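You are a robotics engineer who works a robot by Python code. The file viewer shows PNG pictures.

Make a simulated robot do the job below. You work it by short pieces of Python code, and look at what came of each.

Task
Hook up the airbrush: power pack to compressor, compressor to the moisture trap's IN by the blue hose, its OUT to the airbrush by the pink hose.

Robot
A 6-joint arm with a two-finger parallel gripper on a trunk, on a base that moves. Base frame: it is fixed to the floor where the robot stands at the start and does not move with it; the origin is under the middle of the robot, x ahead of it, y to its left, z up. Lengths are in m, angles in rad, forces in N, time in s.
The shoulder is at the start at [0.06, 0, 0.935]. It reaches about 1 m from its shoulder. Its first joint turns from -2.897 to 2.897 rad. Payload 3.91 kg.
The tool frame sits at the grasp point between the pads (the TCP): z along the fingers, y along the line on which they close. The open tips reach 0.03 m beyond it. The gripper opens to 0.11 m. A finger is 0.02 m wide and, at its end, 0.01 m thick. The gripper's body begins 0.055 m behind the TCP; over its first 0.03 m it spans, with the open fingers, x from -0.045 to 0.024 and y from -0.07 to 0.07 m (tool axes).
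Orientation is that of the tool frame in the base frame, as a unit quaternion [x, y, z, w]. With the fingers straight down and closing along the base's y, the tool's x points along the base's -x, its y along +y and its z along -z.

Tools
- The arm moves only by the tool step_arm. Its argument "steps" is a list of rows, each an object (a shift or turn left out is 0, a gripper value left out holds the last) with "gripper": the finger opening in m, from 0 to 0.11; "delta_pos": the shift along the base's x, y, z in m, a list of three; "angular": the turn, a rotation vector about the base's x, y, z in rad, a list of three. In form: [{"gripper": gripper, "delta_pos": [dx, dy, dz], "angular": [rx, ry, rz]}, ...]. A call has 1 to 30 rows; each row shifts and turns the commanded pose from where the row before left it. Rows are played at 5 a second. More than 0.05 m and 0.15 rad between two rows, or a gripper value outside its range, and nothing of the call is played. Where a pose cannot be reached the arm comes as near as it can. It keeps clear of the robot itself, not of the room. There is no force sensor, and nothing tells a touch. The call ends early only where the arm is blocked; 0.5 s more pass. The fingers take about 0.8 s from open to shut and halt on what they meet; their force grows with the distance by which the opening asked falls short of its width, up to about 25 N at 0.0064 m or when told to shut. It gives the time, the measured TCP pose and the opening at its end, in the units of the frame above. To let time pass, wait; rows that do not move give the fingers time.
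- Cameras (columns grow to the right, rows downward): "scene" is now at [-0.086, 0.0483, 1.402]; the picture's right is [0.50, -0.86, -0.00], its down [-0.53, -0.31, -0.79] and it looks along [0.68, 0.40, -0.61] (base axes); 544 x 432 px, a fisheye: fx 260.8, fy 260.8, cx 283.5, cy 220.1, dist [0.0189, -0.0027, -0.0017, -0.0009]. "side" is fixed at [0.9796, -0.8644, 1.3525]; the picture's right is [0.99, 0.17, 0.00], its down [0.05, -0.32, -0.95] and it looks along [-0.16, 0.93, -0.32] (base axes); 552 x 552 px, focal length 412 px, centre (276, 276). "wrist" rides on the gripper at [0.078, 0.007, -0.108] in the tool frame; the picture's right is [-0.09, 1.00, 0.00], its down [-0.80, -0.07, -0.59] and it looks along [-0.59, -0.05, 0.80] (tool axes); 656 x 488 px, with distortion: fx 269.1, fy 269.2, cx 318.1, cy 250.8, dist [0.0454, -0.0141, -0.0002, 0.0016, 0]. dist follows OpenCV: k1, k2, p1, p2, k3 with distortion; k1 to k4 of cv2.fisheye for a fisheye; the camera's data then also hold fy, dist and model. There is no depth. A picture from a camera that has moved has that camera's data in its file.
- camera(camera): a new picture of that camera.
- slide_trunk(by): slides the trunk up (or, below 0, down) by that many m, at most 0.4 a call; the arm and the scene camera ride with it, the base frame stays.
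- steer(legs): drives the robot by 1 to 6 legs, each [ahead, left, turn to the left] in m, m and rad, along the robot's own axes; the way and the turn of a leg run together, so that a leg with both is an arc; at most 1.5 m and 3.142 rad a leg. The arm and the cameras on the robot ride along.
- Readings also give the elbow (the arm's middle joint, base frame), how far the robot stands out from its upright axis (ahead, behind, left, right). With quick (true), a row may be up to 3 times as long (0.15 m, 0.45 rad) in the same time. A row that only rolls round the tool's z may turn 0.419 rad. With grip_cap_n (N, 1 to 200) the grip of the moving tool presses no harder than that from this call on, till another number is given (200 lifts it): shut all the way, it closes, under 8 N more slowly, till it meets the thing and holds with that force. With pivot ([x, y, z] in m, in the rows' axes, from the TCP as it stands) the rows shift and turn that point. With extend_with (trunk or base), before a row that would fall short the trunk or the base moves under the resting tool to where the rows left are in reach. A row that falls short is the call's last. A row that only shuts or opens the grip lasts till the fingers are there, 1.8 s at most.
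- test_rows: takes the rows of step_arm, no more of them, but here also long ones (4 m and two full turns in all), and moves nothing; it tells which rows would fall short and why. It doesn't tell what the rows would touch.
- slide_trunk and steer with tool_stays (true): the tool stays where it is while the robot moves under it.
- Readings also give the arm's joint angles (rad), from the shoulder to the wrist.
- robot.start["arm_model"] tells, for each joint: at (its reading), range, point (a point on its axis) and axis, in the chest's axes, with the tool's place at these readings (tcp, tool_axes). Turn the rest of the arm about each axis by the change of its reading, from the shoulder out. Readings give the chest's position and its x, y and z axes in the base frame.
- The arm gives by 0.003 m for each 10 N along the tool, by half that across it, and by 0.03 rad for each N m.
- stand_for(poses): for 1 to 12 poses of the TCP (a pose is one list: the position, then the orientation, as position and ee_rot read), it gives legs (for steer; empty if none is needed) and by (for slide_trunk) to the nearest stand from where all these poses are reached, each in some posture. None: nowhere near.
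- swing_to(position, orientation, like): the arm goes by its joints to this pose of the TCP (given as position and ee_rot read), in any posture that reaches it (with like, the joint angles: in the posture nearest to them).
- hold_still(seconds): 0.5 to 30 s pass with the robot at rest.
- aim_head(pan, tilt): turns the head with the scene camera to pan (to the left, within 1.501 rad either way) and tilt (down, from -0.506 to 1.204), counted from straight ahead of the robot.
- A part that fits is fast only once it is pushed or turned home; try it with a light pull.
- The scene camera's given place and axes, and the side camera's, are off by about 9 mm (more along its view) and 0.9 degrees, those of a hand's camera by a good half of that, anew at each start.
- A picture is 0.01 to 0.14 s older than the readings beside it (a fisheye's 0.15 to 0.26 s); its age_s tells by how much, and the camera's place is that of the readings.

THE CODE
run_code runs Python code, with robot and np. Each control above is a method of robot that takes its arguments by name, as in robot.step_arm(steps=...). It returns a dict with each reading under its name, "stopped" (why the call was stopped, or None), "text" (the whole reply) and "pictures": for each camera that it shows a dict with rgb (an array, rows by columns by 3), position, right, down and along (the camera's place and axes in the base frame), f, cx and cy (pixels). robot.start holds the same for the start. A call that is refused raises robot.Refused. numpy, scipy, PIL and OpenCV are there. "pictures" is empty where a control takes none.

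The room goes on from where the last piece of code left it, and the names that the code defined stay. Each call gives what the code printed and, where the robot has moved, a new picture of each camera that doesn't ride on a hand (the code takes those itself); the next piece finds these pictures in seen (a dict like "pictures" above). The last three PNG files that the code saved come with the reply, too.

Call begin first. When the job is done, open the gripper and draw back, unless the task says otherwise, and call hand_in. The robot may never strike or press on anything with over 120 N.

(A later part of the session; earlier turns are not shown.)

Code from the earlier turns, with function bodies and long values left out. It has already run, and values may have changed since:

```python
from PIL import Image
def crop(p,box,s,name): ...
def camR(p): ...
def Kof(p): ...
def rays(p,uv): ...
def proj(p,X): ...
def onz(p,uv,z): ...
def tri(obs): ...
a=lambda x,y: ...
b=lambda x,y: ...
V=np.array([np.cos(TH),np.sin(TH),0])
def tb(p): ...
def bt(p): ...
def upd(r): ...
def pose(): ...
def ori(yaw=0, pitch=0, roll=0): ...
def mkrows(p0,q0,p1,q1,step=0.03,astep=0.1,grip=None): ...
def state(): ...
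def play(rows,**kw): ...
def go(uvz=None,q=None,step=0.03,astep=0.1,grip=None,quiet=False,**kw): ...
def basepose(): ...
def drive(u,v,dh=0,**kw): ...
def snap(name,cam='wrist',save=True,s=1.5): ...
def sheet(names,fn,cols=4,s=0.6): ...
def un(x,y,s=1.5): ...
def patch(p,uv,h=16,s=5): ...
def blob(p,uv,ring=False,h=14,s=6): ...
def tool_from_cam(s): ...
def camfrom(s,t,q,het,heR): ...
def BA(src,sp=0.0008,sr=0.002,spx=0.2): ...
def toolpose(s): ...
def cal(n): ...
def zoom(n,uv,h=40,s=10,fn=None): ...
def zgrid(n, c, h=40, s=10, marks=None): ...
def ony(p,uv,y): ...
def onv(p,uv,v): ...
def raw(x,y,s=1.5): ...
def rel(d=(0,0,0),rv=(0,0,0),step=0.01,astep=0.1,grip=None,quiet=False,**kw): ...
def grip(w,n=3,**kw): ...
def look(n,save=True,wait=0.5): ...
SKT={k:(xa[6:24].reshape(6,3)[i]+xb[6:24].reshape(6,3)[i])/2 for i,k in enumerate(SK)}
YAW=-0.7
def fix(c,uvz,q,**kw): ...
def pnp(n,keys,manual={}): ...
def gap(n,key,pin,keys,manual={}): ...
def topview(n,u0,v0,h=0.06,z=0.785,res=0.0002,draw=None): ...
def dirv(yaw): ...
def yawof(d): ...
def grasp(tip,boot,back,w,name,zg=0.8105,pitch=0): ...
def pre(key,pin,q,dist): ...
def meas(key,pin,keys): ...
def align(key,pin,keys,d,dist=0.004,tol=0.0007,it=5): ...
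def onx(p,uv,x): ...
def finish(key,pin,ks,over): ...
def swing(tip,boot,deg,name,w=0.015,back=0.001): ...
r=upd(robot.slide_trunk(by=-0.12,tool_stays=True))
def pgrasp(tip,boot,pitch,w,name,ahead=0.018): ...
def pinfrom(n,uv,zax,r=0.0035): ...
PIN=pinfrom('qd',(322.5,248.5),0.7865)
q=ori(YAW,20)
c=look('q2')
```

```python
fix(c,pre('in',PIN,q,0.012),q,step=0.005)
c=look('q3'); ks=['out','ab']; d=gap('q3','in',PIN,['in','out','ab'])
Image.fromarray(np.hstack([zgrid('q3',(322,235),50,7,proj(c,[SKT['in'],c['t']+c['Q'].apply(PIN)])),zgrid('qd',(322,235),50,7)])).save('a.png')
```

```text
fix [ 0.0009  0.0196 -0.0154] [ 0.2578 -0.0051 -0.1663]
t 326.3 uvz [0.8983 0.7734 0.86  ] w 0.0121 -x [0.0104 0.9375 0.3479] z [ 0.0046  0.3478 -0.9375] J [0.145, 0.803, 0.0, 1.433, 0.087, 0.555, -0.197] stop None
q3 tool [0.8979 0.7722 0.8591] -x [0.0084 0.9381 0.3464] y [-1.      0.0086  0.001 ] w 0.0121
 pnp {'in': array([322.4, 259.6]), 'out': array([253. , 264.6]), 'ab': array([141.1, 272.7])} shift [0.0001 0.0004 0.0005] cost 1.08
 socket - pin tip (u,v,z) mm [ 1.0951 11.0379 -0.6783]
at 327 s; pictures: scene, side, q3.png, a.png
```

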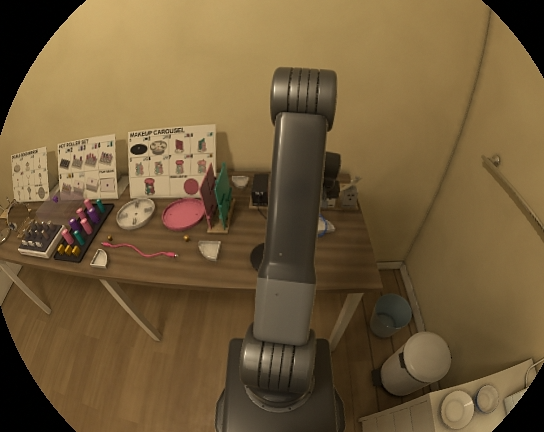

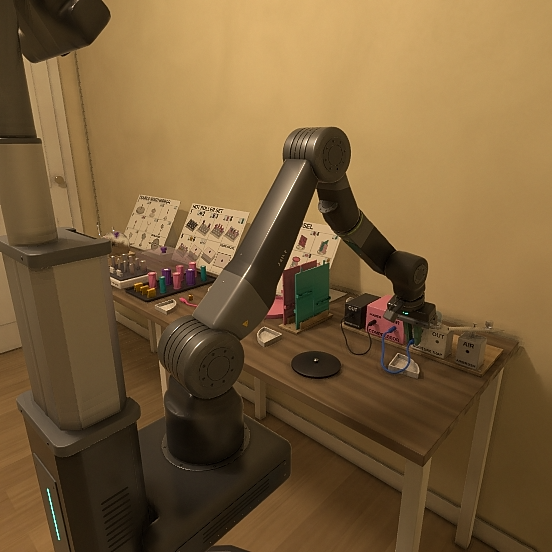

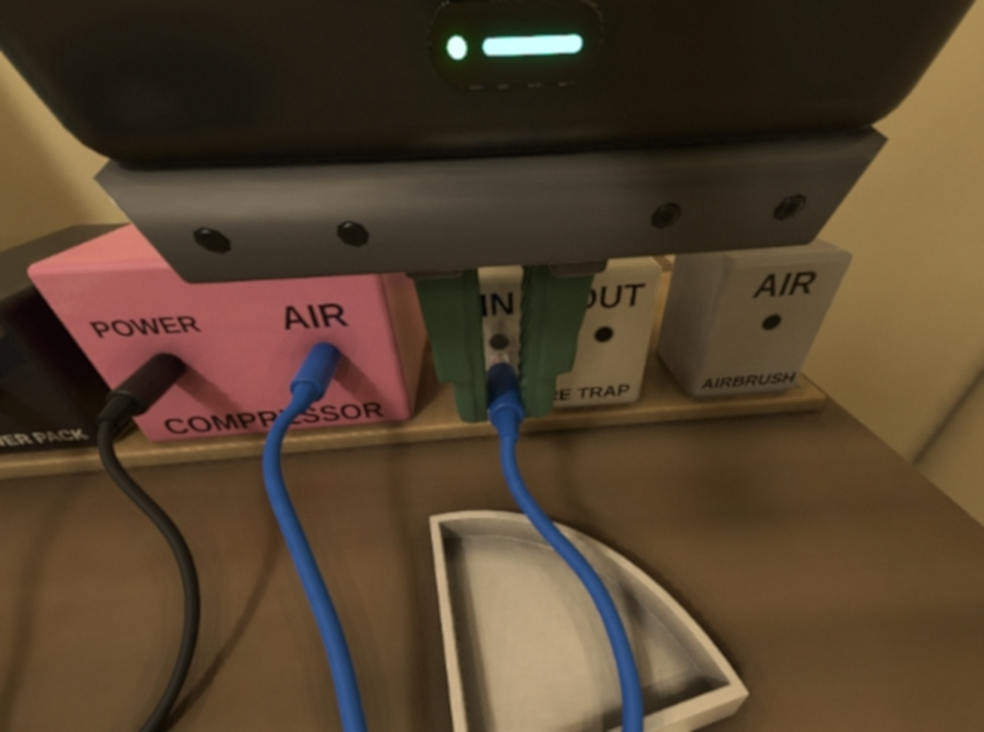

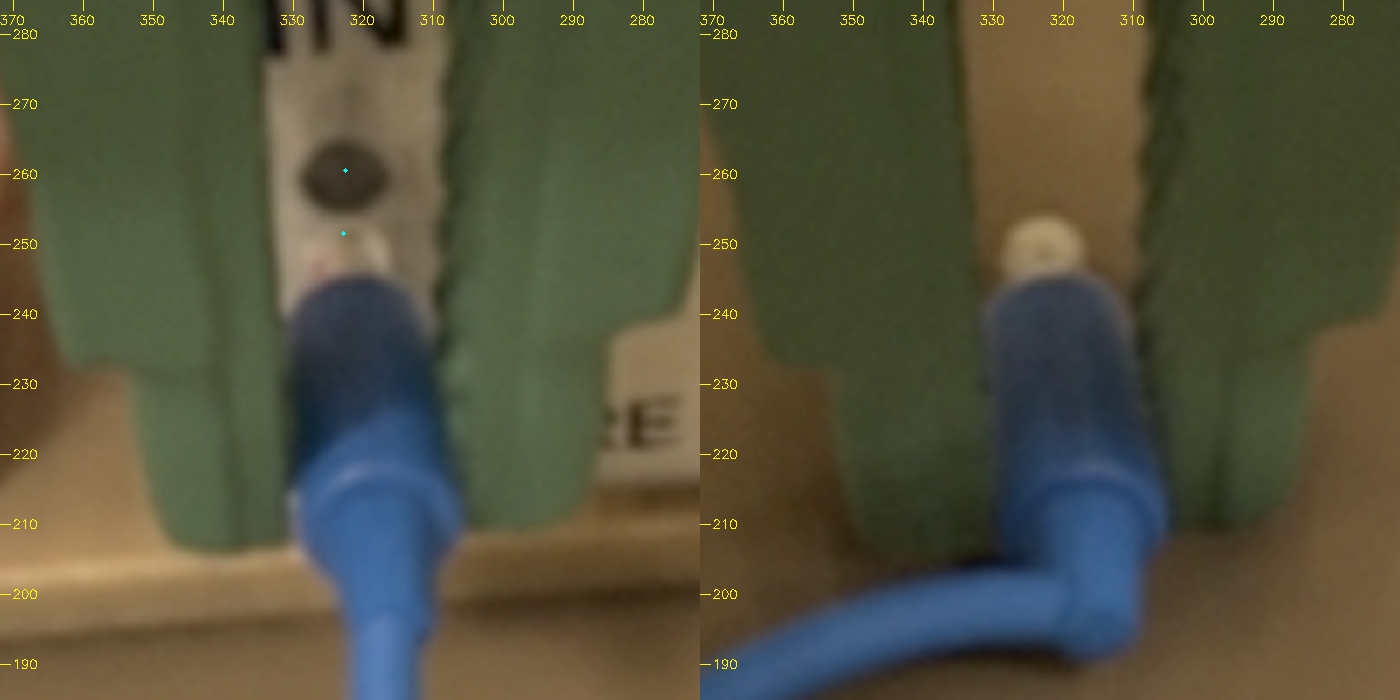

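```python
PIN=np.array([-0.0237,-0.0002,0.0337]); d=gap('q3','in',PIN,['in','out','ab'])
d,n0=align('in',PIN,ks,d)
rel((0.5*d[0],d[1]+0.004,0.5*d[2]),step=0.002,quiet=True); d,n1=meas('in',PIN,ks)
rel((0,0.004,0),step=0.002,quiet=True); d,n2=meas('in',PIN,ks)
Image.fromarray(np.hstack([zgrid(n,(322,235),42,7) for n in [n0,n1,n2]])).save('a.png')
```

```text
pnp {'in': array([322.4, 259.6]), 'out': array([253. , 264.6]), 'ab': array([141.1, 272.7])} shift [0.0001 0.0004 0.0005] cost 1.08
 socket - pin tip (u,v,z) mm [ 0.953  11.2364 -0.3339]
z24 tool [0.8987 0.7787 0.8588] -x [0.0087 0.9385 0.3451] y [-1.      0.0097 -0.0012] w 0.0121
 pnp {'out': array([251.9, 261.3]), 'ab': array([136.7, 269.6])} shift [ 0.0005  0.0002 -0.0004] cost 0.6
 socket - pin tip (u,v,z) mm [-0.3615  5.0283  0.9169]
z25 tool [0.8993 0.779  0.859 ] -x [0.0087 0.9385 0.3451] y [-1.      0.0097 -0.0012] w 0.0121
 pnp {'out': array([252.5, 261.1]), 'ab': array([137.4, 269.4])} shift [ 0.0003 -0.     -0.0005] cost 0.37
 socket - pin tip (u,v,z) mm [-0.8221  4.9487  0.8595]
z26 tool [0.8987 0.7793 0.8601] -x [0.0084 0.9385 0.345 ] y [-1.      0.0087  0.0009] w 0.0121
 pnp {'out': array([251.3, 259.1]), 'ab': array([136.1, 267.5])} shift [ 0.0003  0.0002 -0.0002] cost 0.22
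 socket - pin tip (u,v,z) mm [-0.0368  4.3969 -0.5122]
z27 tool [0.8991 0.7876 0.8604] -x [0.0087 0.9386 0.345 ] y [-1.      0.0086  0.0018] w 0.0121
 pnp {'out': array([248. , 252.6]), 'ab': array([128.7, 261.4])} shift [ 0.0001 -0.0003 -0.0003] cost 0.17
 socket - pin tip (u,v,z) mm [-0.2867 -3.383  -0.7311]
z28 tool [0.8997 0.7911 0.8599] -x [0.012  0.9394 0.3427] y [-0.9999  0.0131 -0.0011] w 0.0121
 pnp {'out': array([246.1, 249.2]), 'ab': array([124.8, 258.2])} shift [-0.0005  0.0005 -0.    ] cost 0.44
 socket - pin tip (u,v,z) mm [-0.4197 -7.6448 -0.4506]
at 333 s; pictures: scene, side, a.png
```

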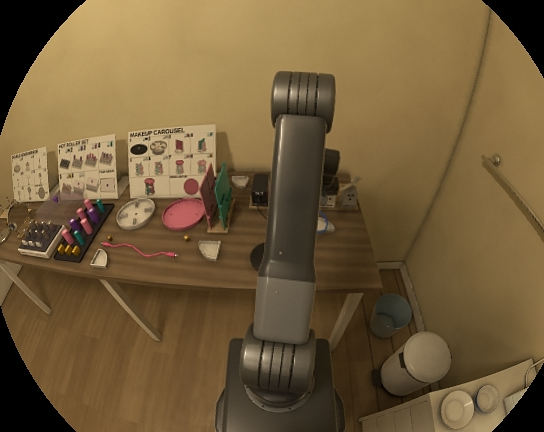

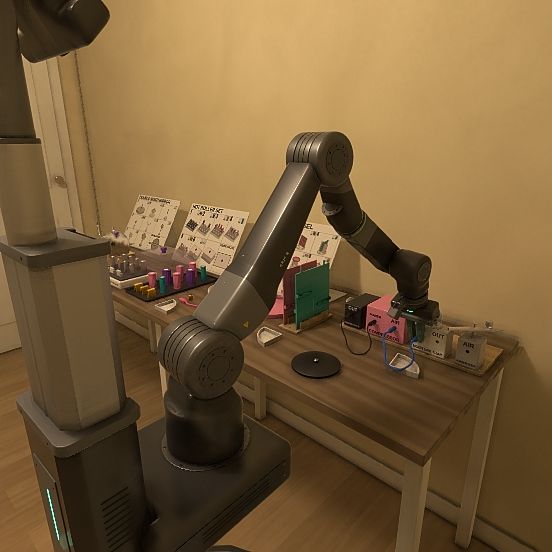

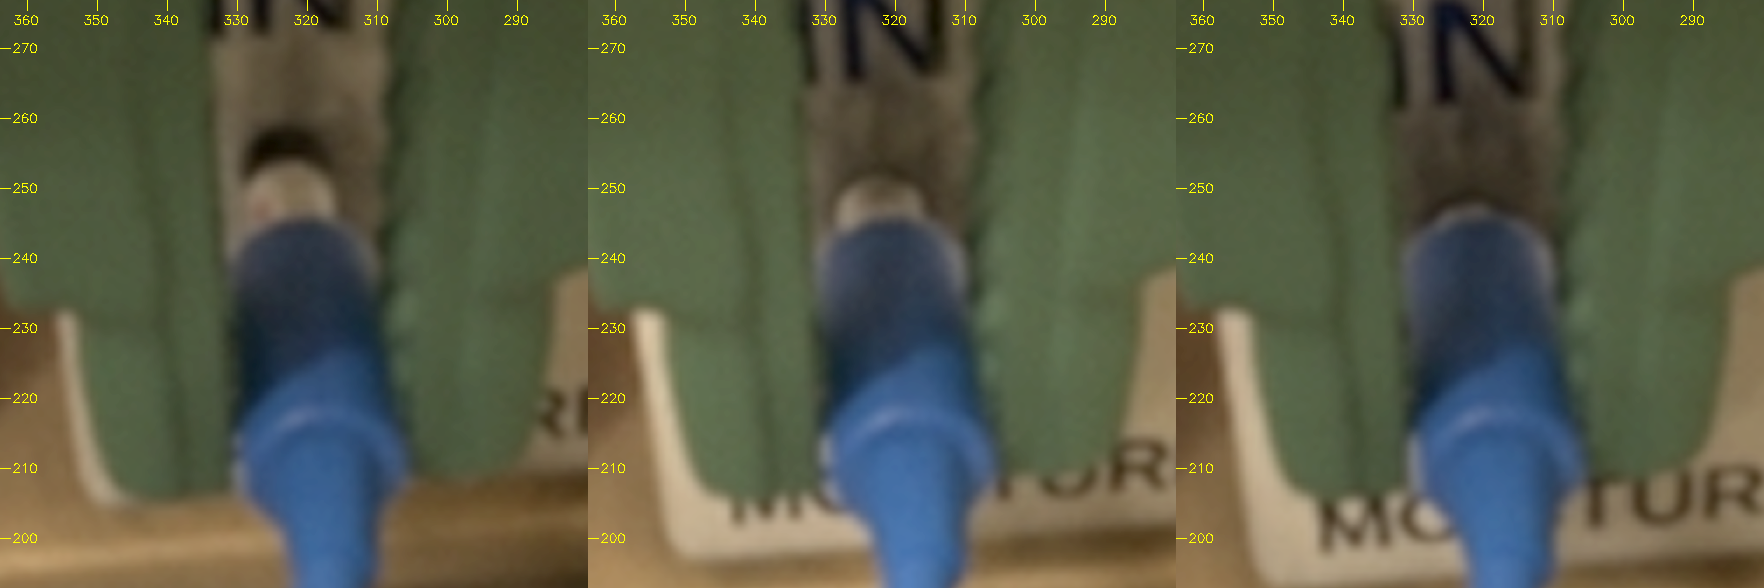

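```python
ns=[]
for s in (0.004,0.004,0.003,0.002):
    rel((0,s,0),step=0.002,quiet=True); d,n=meas('in',PIN,ks); ns.append(n)
Image.fromarray(np.hstack([zgrid(n,(322,230),44,5) for n in ns])).save('a.png')
```

```text
z29 tool [0.8985 0.7927 0.8607] -x [0.009  0.9415 0.3369] y [-1.      0.009   0.0016] w 0.0121
 pnp {'out': array([245.2, 247.6]), 'ab': array([122.7, 256.8])} shift [ 0.0006  0.0002 -0.0002] cost 0.47
 socket - pin tip (u,v,z) mm [-0.1256 -8.7699 -0.8637]
z30 tool [0.8997 0.7968 0.8603] -x [0.0105 0.9421 0.3351] y [-0.9999  0.0103  0.0022] w 0.0121
 pnp {'out': array([243.4, 244.3]), 'ab': array([118.4, 253.6])} shift [-0.0003  0.0003 -0.0001] cost 0.28
 socket - pin tip (u,v,z) mm [ -0.4473 -12.9446  -0.5529]
z31 tool [0.8994 0.7973 0.8604] -x [0.0103 0.9431 0.3325] y [-0.9999  0.0101  0.0025] w 0.0121
 pnp {'out': array([243. , 243.6]), 'ab': array([117.6, 253. ])} shift [-0.0001  0.0004 -0.    ] cost 0.28
 socket - pin tip (u,v,z) mm [ -0.388  -13.5494  -0.5627]
z32 tool [0.8988 0.7975 0.8613] -x [0.0107 0.9433 0.3316] y [-0.9999  0.0113  0.0002] w 0.0121
 pnp {'out': array([243. , 243.6]), 'ab': array([117.8, 253. ])} shift [ 0.0003  0.0001 -0.0008] cost 0.89
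 socket - pin tip (u,v,z) mm [ -0.252  -13.4108  -0.6305]
at 337 s; pictures: scene, side, a.png
```

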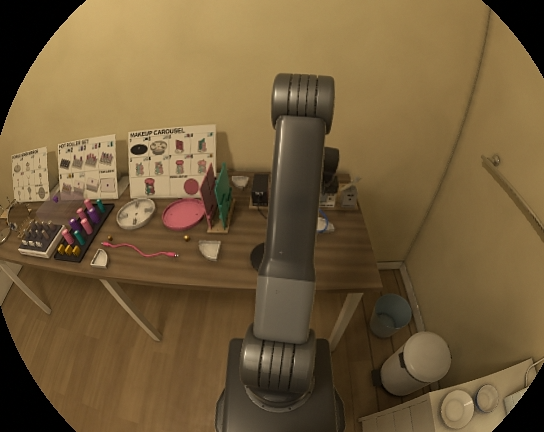

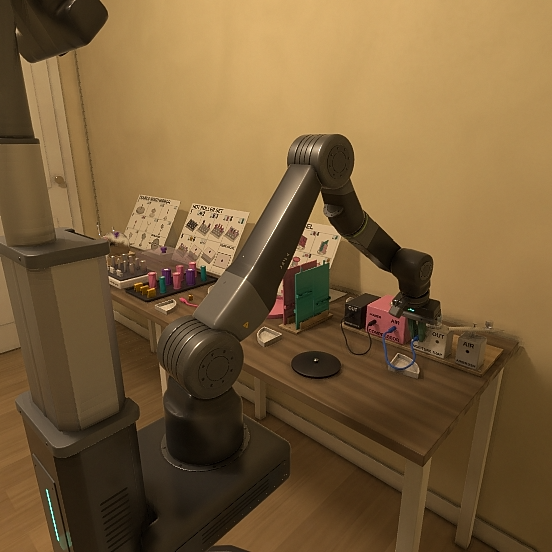

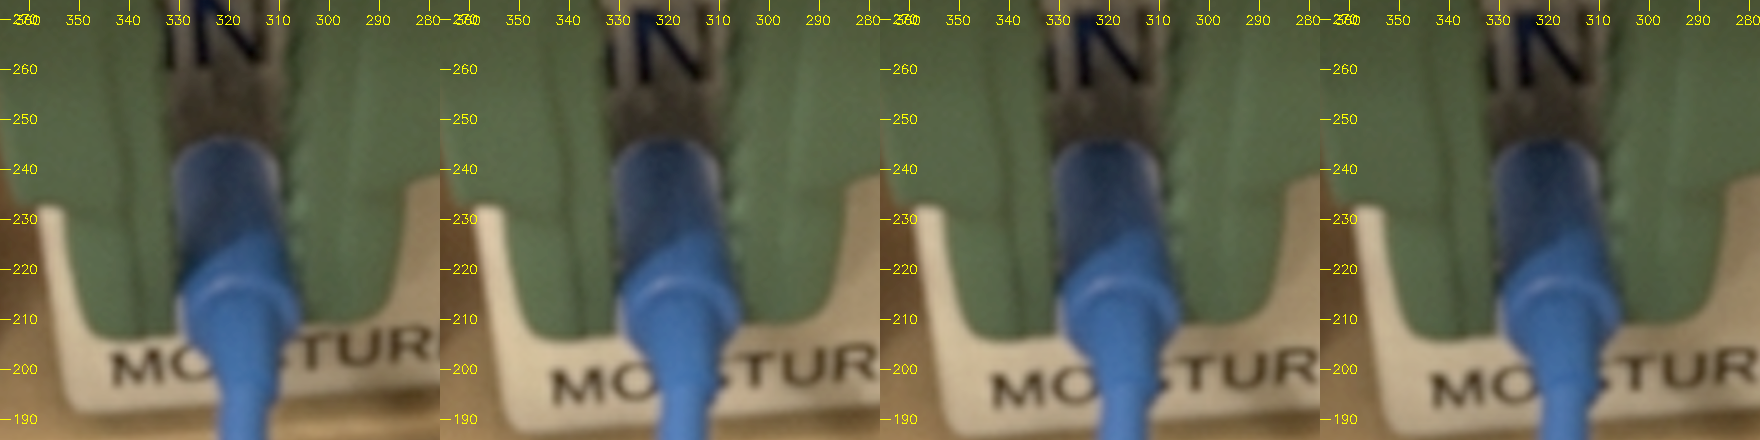

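```python
finish('in',PIN,ks,0.0068)
grip(0.026)
rel((0,-0.02,0.04),step=0.008)
look('q5')
go([0.86,0.76,0.99],ori(0,0))
go([0.86,0.87,0.985],ori(0,-5),step=0.02)
c=look('q6')
Image.fromarray(zgrid('q6',proj(c,(SKT['air']+SKT['in'])/2-0.015*V)[0],70,7,proj(c,[SKT['air'],SKT['in']]))).save('a.png')
```

```text
z33 tool [0.8989 0.7979 0.8603] -x [0.0113 0.9456 0.3253] y [-0.9999  0.0108  0.0034] w 0.0121
 pnp {'out': array([242.8, 243.8]), 'ab': array([117.2, 253.2])} shift [0.0003 0.0002 0.    ] cost 0.39
 socket - pin tip (u,v,z) mm [ -0.3327 -13.766   -0.2659]
z34 tool [0.8987 0.797  0.8596] -x [0.0076 0.9375 0.3478] y [-1.      0.0079  0.0003] w 0.0121
 pnp {'out': array([242.8, 243.9]), 'ab': array([117. , 253.1])} shift [0.0004 0.0004 0.    ] cost 0.4
 socket - pin tip (u,v,z) mm [ -0.2271 -13.5301  -0.3636]
z35 tool [0.899  0.7974 0.8594] -x [0.0121 0.9428 0.3332] y [-0.9999  0.0129 -0.0001] w 0.0121
 pnp {'out': array([242.7, 243.8]), 'ab': array([117.4, 253.1])} shift [0.0001 0.0007 0.0005] cost 0.88
 socket - pin tip (u,v,z) mm [ -0.3657 -13.906   -0.1084]
t 341.9 uvz [0.8985 0.7968 0.8595] w 0.0121 -x [0.0093 0.941  0.3383] z [ 0.0058  0.3382 -0.941 ] J [0.14, 0.845, 0.0, 1.347, 0.072, 0.606, -0.175] stop None
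t 342.9 uvz [0.8983 0.7985 0.8597] w 0.0262 -x [0.0126 0.9388 0.3444] z [ 0.0075  0.3443 -0.9388] J [0.138, 0.845, 0.0, 1.351, 0.073, 0.595, -0.175] stop None
t 344.6 uvz [0.8992 0.7778 0.899 ] w 0.0257 -x [0.0102 0.9384 0.3454] z [ 0.0053  0.3453 -0.9385] J [0.145, 0.749, 0.0, 1.396, 0.073, 0.644, -0.18] stop None
q5 tool [0.899  0.7778 0.8992] -x [0.0109 0.9388 0.3444] y [-0.9999  0.0118 -0.0003] w 0.0257
t 346.3 uvz [0.8615 0.7619 0.9919] w 0.0257 -x [-0.0031  1.     -0.    ] z [ 0.  0. -1.] J [0.066, 0.707, 0.0, 1.143, 0.0, 1.292, -0.065] stop None
t 348.1 uvz [0.8584 0.866  0.982 ] w 0.0257 -x [ 0.0065  0.9961 -0.0876] z [-0.0023 -0.0875 -0.9962] J [0.054, 1.012, 0.0, 0.606, -0.002, 1.609, -0.042] stop None
q6 tool [0.8582 0.8674 0.9831] -x [ 0.007   0.9962 -0.0863] y [-1.      0.0072  0.0028] w 0.0257
at 349 s; pictures: scene, side, q5.png, q6.png, a.png
```

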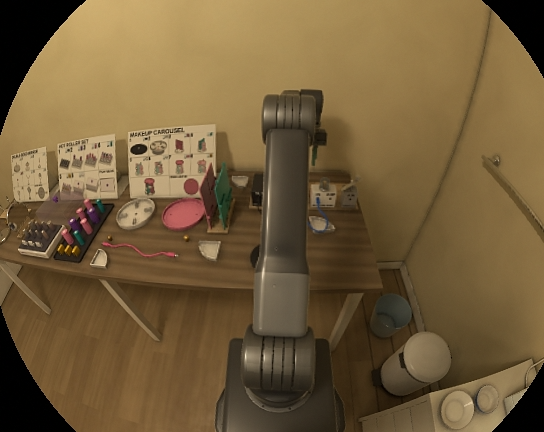

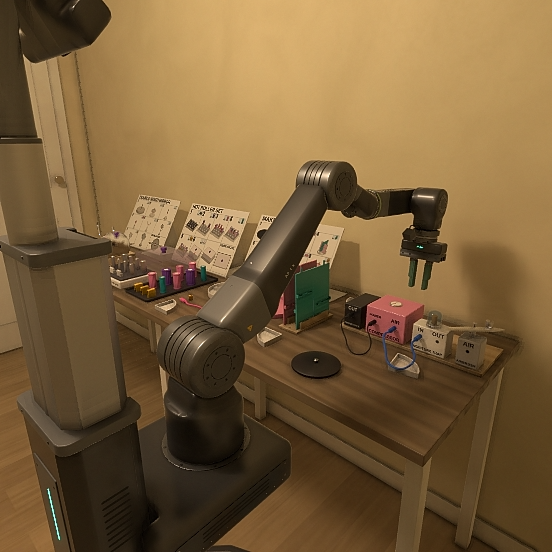

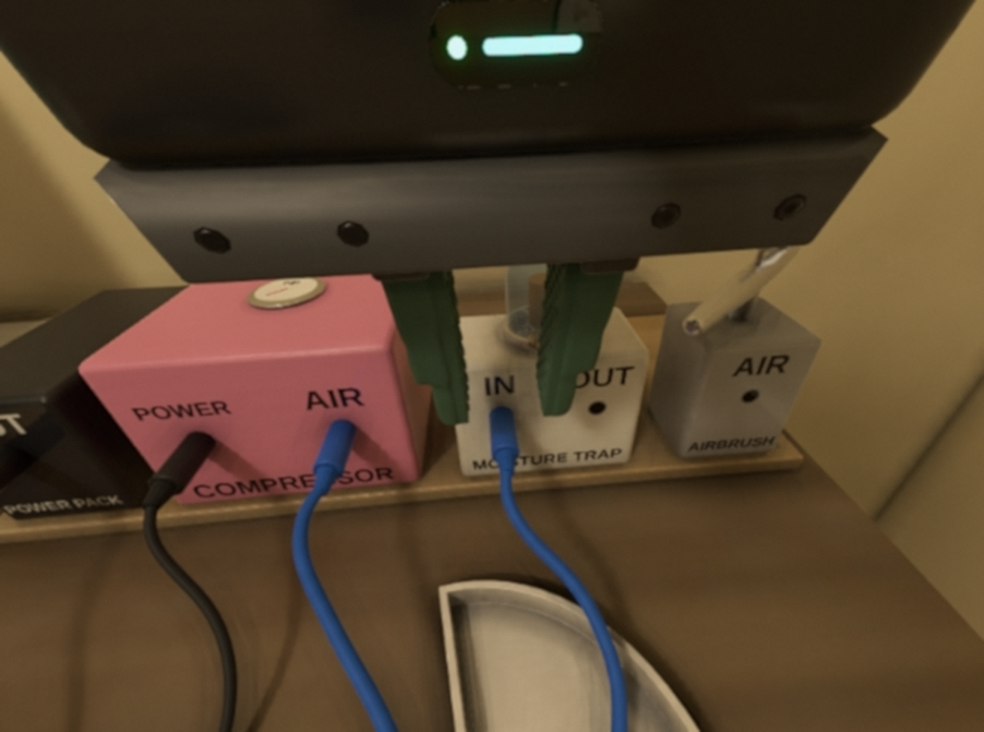

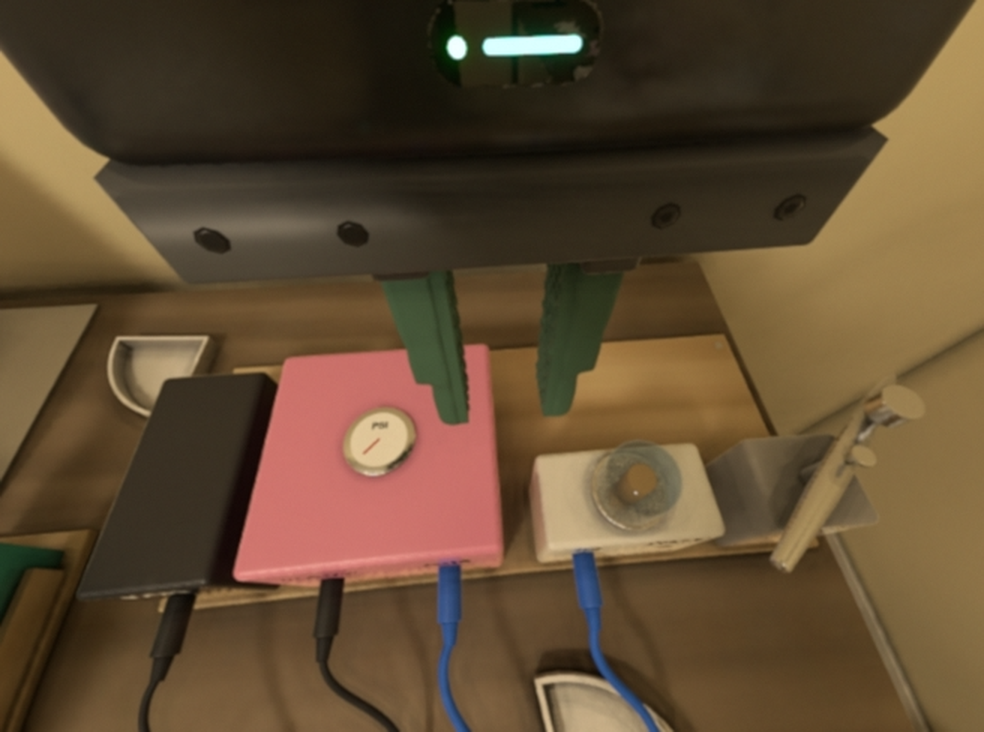

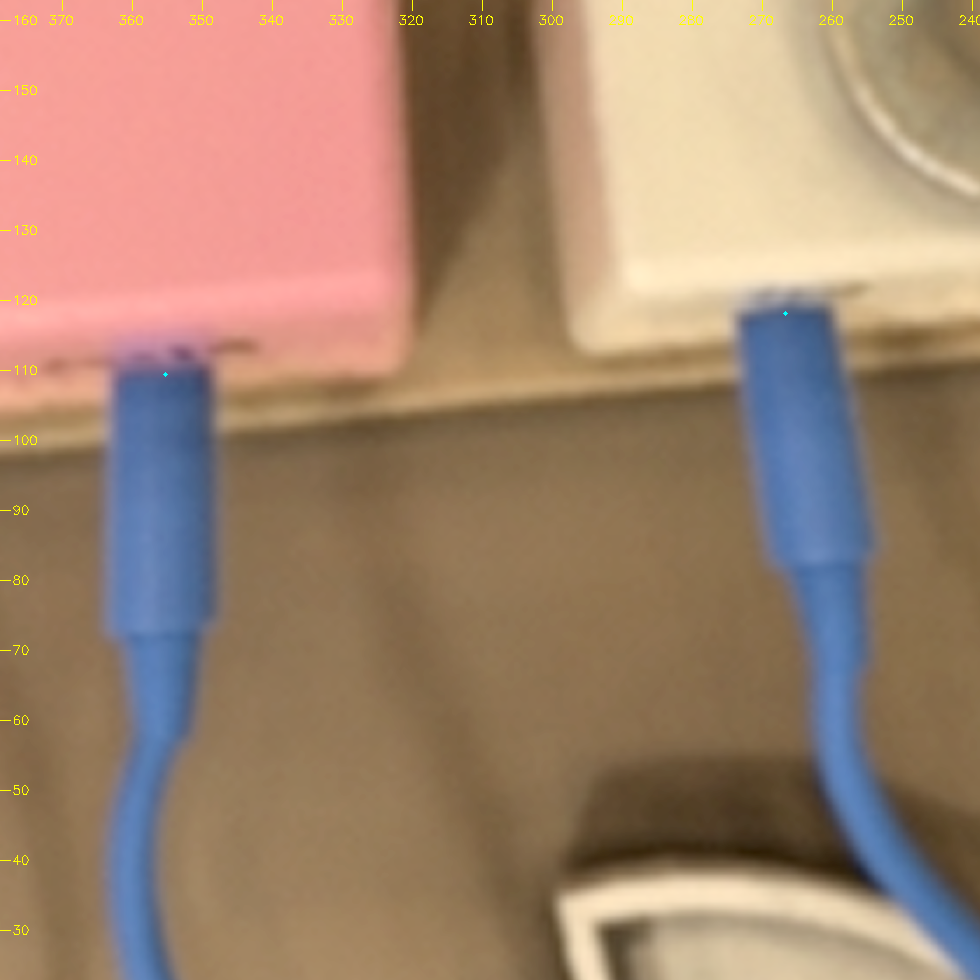

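```python
go([0.80,0.62,1.04],ori(-20,0),grip=0.04)
go([0.42,0.56,1.02],ori(-90,0))
go([0.41,0.575,0.88],ori(-90,0),step=0.02)
c=look('pk1')
go([0.37,0.575,0.87],ori(-90,20),step=0.02)
c=look('pk2')
Image.fromarray(np.hstack([topview(n,0.385,0.585,0.06,0.7865) for n in ['pk1','pk2']])).save('a.png')
```

```text
t 350.8 uvz [0.7981 0.6188 1.0408] w 0.0401 -x [0.3448 0.9387 0.0044] z [ 0.0009  0.0044 -1.    ] J [-0.058, 0.342, 0.0, 1.548, -0.002, 1.244, 0.414] stop None
t 354.4 uvz [0.423  0.5615 1.023 ] w 0.0401 -x [ 1.      0.0039 -0.0071] z [-0.0071 -0.0042 -1.    ] J [-0.86, 0.508, 0.0, 1.368, 0.009, 1.262, 2.428] stop None
t 356.6 uvz [0.41   0.5788 0.8773] w 0.0401 -x [ 1.      0.0058 -0.005 ] z [-0.005   0.0027 -1.    ] J [-0.857, 0.74, 0.0, 1.461, 0.0, 0.935, 2.426] stop None
pk1 tool [0.4093 0.5783 0.8764] -x [ 1.      0.005  -0.0049] y [-0.005   1.      0.0039] w 0.0401
t 358.4 uvz [0.3697 0.5742 0.8708] w 0.0401 -x [ 0.9359 -0.0036  0.3523] z [ 0.3523  0.0015 -0.9359] J [-0.981, 0.913, 0.0, 1.22, -0.202, 1.316, 2.642] stop None
pk2 tool [0.3694 0.5738 0.8712] -x [ 0.9368 -0.0047  0.3499] y [0.0043 1.     0.002 ] w 0.0401
at 359 s; pictures: scene, side, pk1.png, pk2.png, a.png
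```

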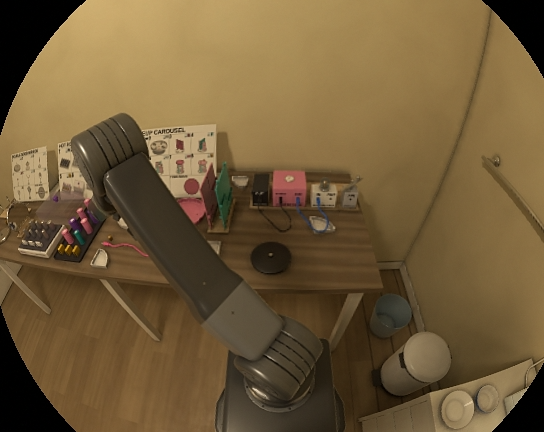

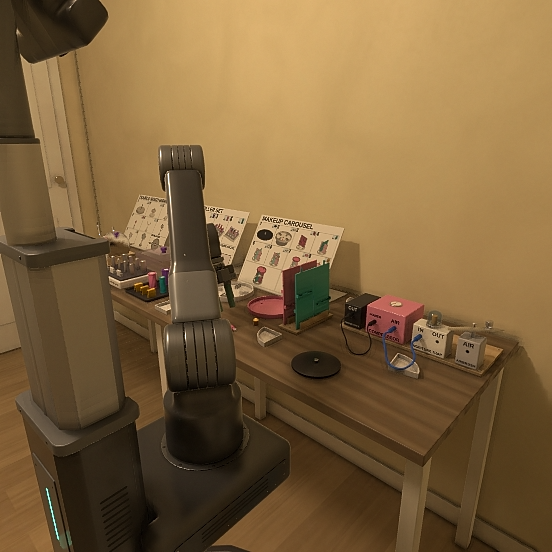

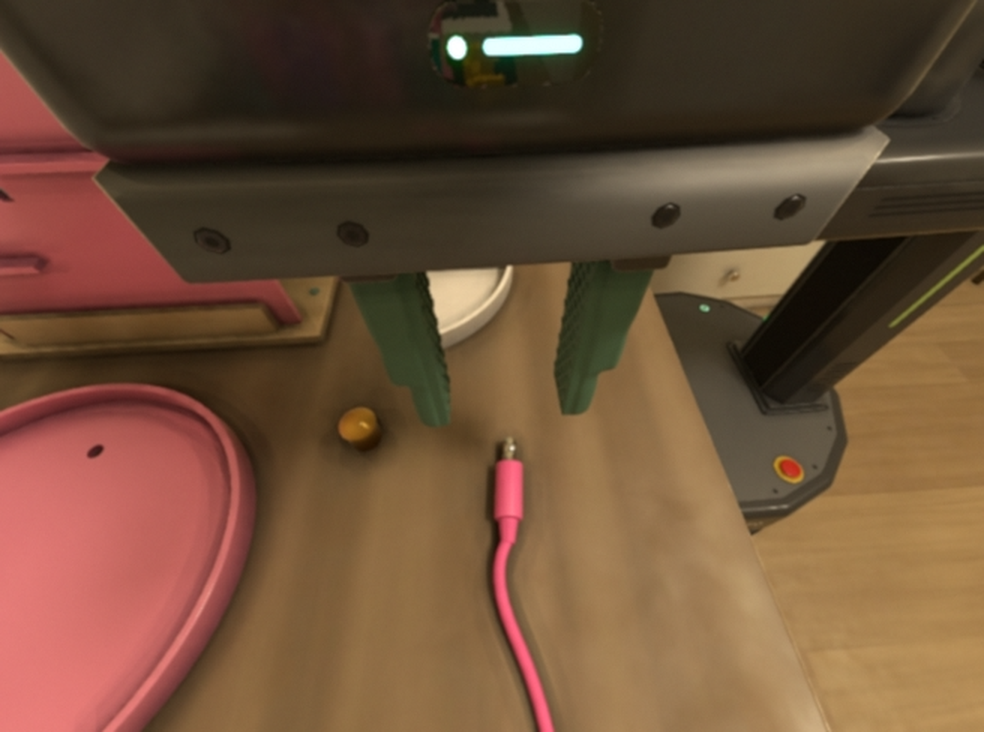

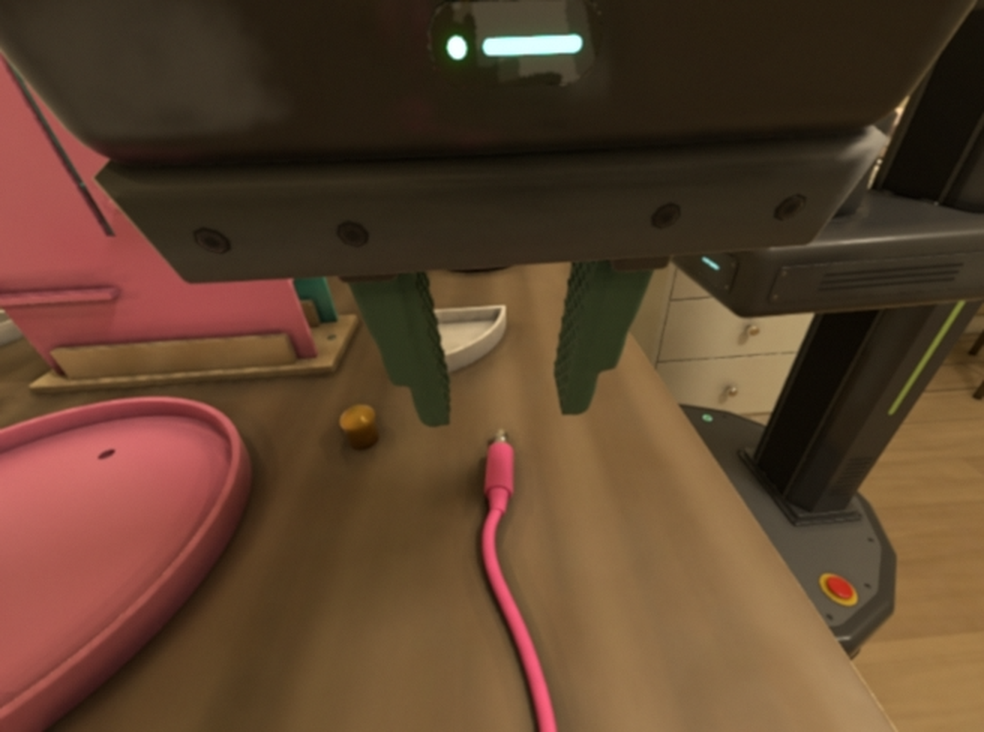

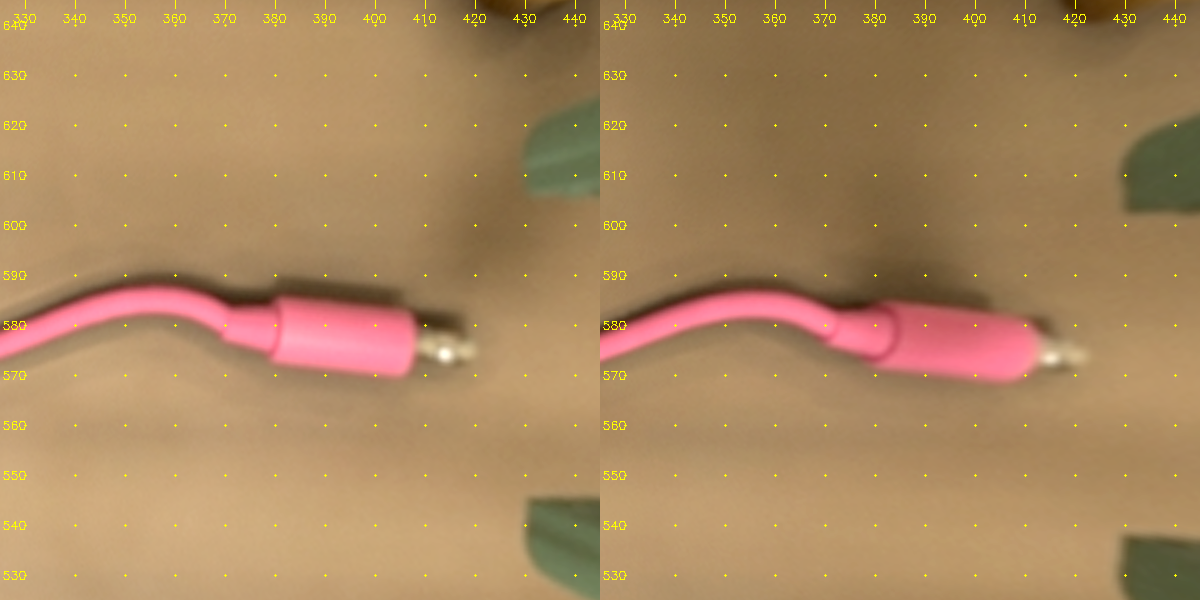

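```python
c=pgrasp((0.420,0.5745),(0.370,0.580),25,0.023,'r'); state()
grip(0.0,grip_cap_n=8); grip(0.0,grip_cap_n=200)
c=look('rd',save=False)
rel((0,0,0.03),step=0.01)
c=look('re')
Image.fromarray(np.hstack([zgrid(n,(322,225),45,6) for n in ['rc','rd','re']])).save('a.png')
```

```text
yaw -96.27729848959751 ctr [0.3805 0.5788 0.    ]
ra tool [0.3816 0.5776 0.8303] -x [ 0.9015 -0.0945  0.4222] y [0.1032 0.9947 0.0025] w 0.023
fix [-0.0011  0.0012 -0.0107] [-0.1423 -0.0099 -0.3561]
rb tool [0.3781 0.5801 0.8208] -x [ 0.9009 -0.1037  0.4215] y [0.1139 0.9935 0.0011] w 0.023
rc tool [0.3802 0.5797 0.8116] -x [ 0.8998 -0.1043  0.4237] y [0.1134 0.9935 0.0037] w 0.023
t 363.4 uvz [0.3791 0.5788 0.8129] w 0.023 -x [ 0.8995 -0.1018  0.425 ] z [ 0.4225 -0.0464 -0.9052] J [-0.965, 1.033, 0.0, 1.194, -0.208, 1.309, 2.749] stop None
t 365.2 uvz [0.3799 0.5798 0.8136] w 0.0126 -x [ 0.8982 -0.101   0.4279] z [ 0.425  -0.0497 -0.9038] J [-0.963, 1.037, 0.0, 1.187, -0.208, 1.318, 2.745] stop None
t 366.1 uvz [0.3798 0.5794 0.8135] w 0.012 -x [ 0.899  -0.1009  0.4262] z [ 0.4232 -0.0502 -0.9046] J [-0.963, 1.035, 0.0, 1.189, -0.204, 1.316, 2.744] stop None
rd tool [0.3803 0.5789 0.8124] -x [ 0.8991 -0.1009  0.426 ] y [ 0.1133  0.9936 -0.0038] w 0.012
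t 367.6 uvz [0.3807 0.5786 0.8428] w 0.012 -x [ 0.9    -0.1002  0.4242] z [ 0.4212 -0.0505 -0.9056] J [-0.963, 0.984, 0.0, 1.19, -0.202, 1.363, 2.733] stop None
re tool [0.3808 0.5788 0.8424] -x [ 0.8994 -0.1004  0.4255] y [ 0.1131  0.9936 -0.0045] w 0.012
at 368 s; pictures: scene, side, re.png, a.png
```

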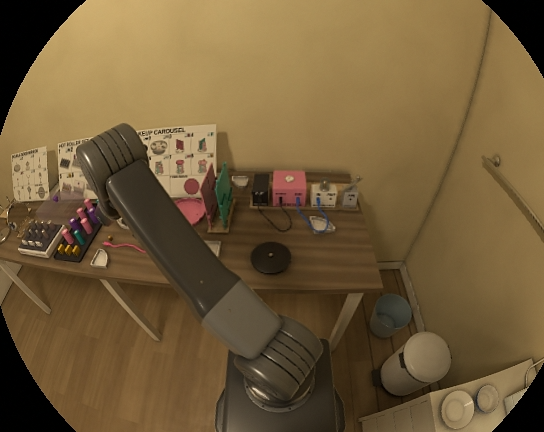

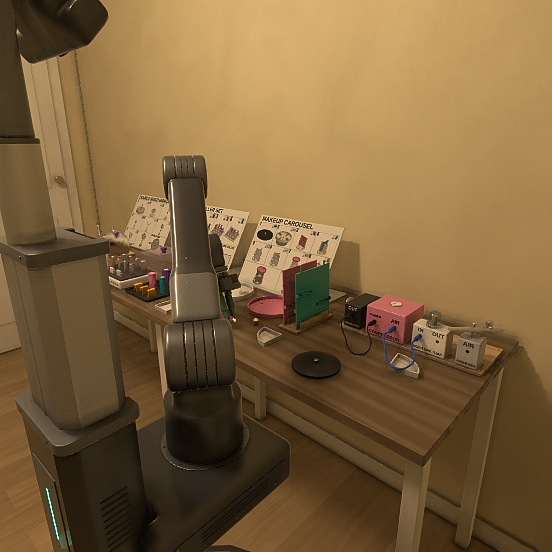

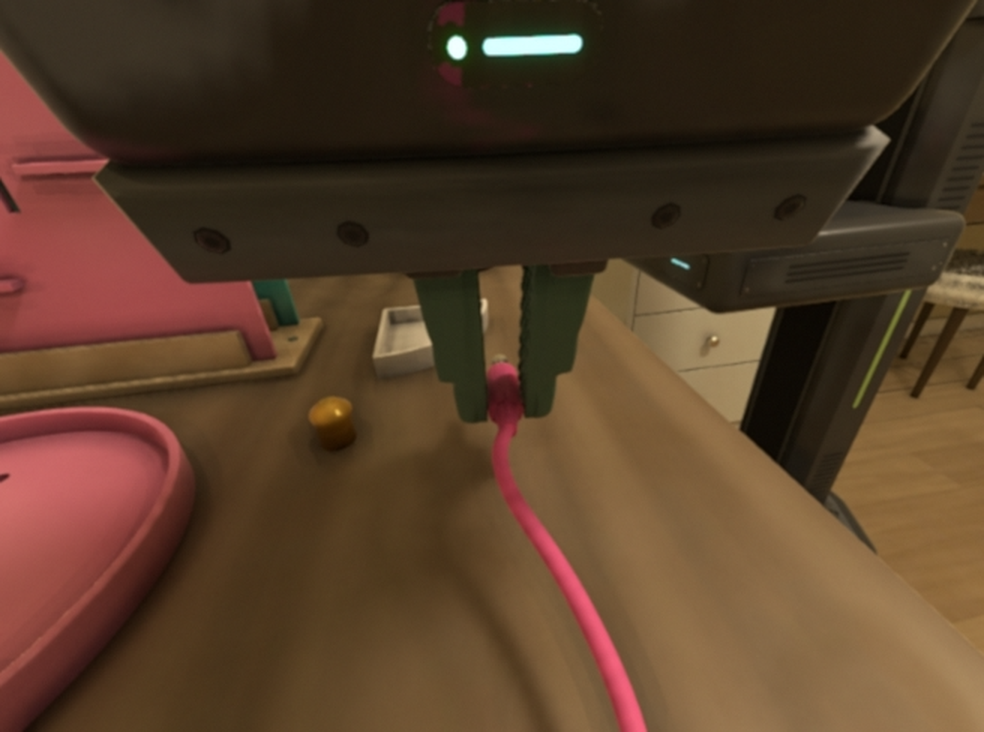

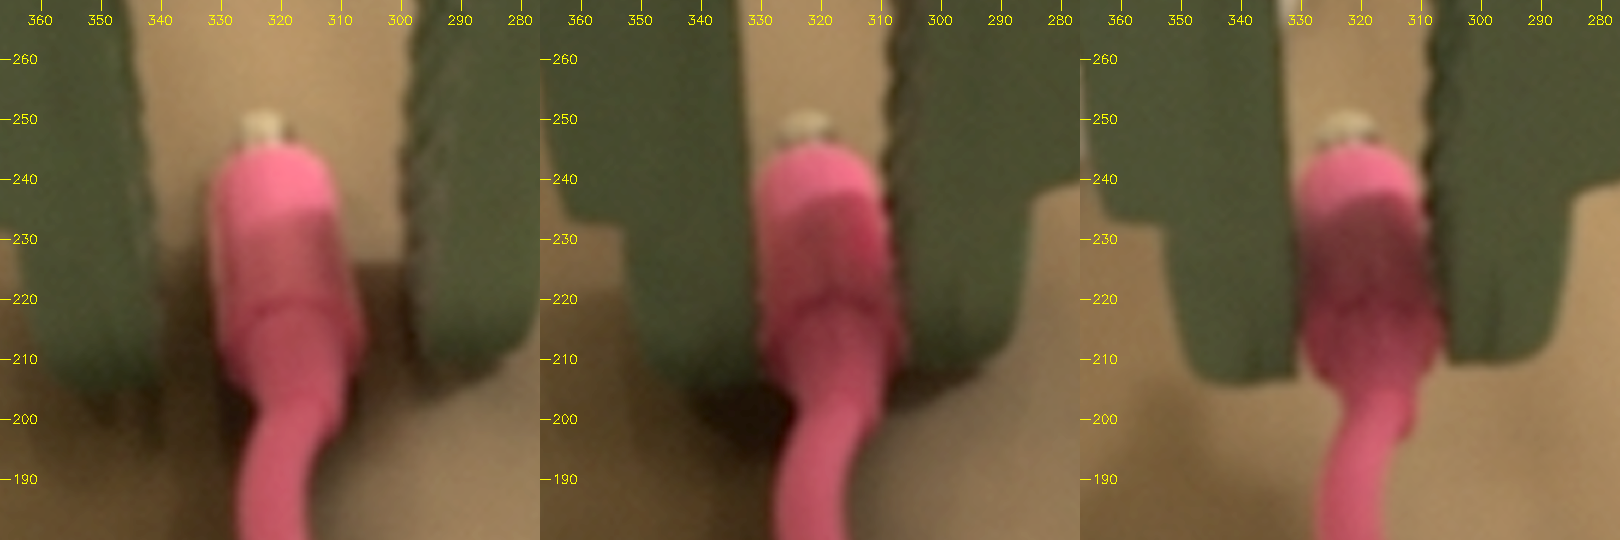

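```python
PIN=pinfrom('rd',(321.8,246.2),0.7862); print(PIN)
go([0.36,0.565,0.98],ori(-93,25),step=0.015)
go([0.37,0.55,1.10],ori(-85,25),step=0.015)
go([0.42,0.55,1.19],ori(-70,25),step=0.015)
look('rf',wait=1)
```

```text
[-0.0257 -0.0006  0.0389]
t 370.5 uvz [0.36   0.5662 0.9798] w 0.012 -x [ 0.9036 -0.0477  0.4257] z [ 0.425  -0.0253 -0.9048] J [-1.007, 0.824, 0.0, 1.065, -0.204, 1.644, 2.66] stop None
t 372.7 uvz [0.3705 0.5473 1.0993] w 0.012 -x [0.9031 0.0808 0.4218] z [ 0.4199  0.0402 -0.9067] J [-1.044, 0.672, 0.0, 0.988, -0.255, 1.834, 2.506] stop None
t 374.7 uvz [0.4162 0.552  1.1903] w 0.012 -x [0.8541 0.3107 0.4171] z [ 0.3931  0.1395 -0.9089] J [-1.014, 0.522, 0.0, 0.986, -0.349, 1.892, 2.173] stop None
rf tool [0.4174 0.5515 1.1905] -x [0.8545 0.3105 0.4165] y [-0.3407  0.9402 -0.0018] w 0.012
at 376 s; pictures: scene, side, rf.png
```

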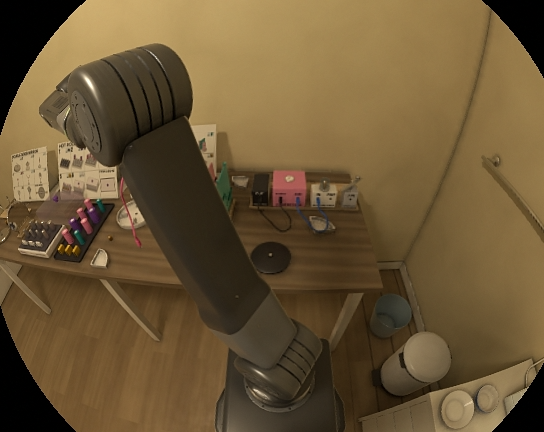

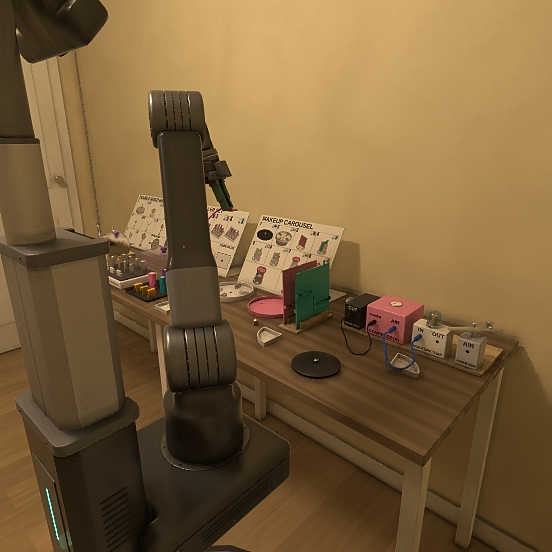

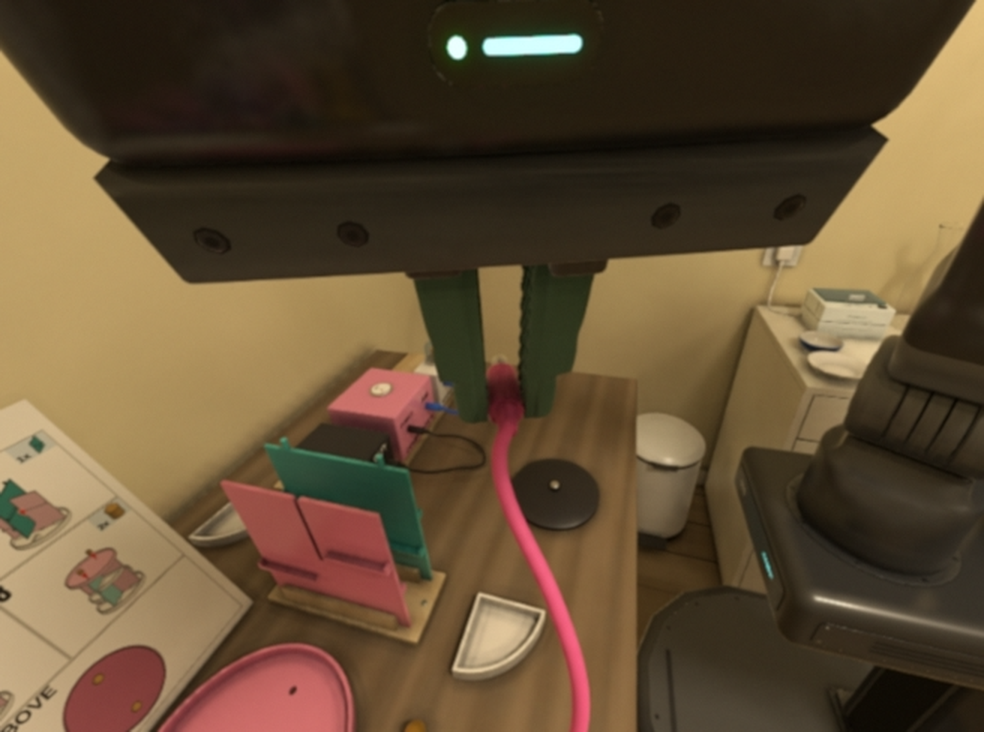

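```python
go([0.70,0.60,1.20],ori(-25,25),step=0.02)
go([0.95,0.61,1.17],ori(30,25),step=0.02)
c=look('rg',wait=2)
crop(seen['side'],(340,150,520,460),3,'a.png')
```

```text
t 380.1 uvz [0.701  0.602  1.1974] w 0.012 -x [0.3852 0.8216 0.4202] z [ 0.1724  0.3832 -0.9074] J [-0.45, 0.066, 0.0, 1.517, -0.346, 1.286, 0.944] stop None
t 383.8 uvz [0.9508 0.6101 1.1715] w 0.012 -x [-0.4518  0.7843  0.4252] z [-0.2128  0.3681 -0.9051] J [0.457, 0.227, 0.0, 1.299, 0.367, 1.375, -1.005] stop None
rg tool [0.9504 0.6103 1.1721] -x [-0.4518  0.7848  0.4243] y [-0.8664 -0.4994  0.0012] w 0.012
at 386 s; pictures: scene, side, rg.png, a.png
```

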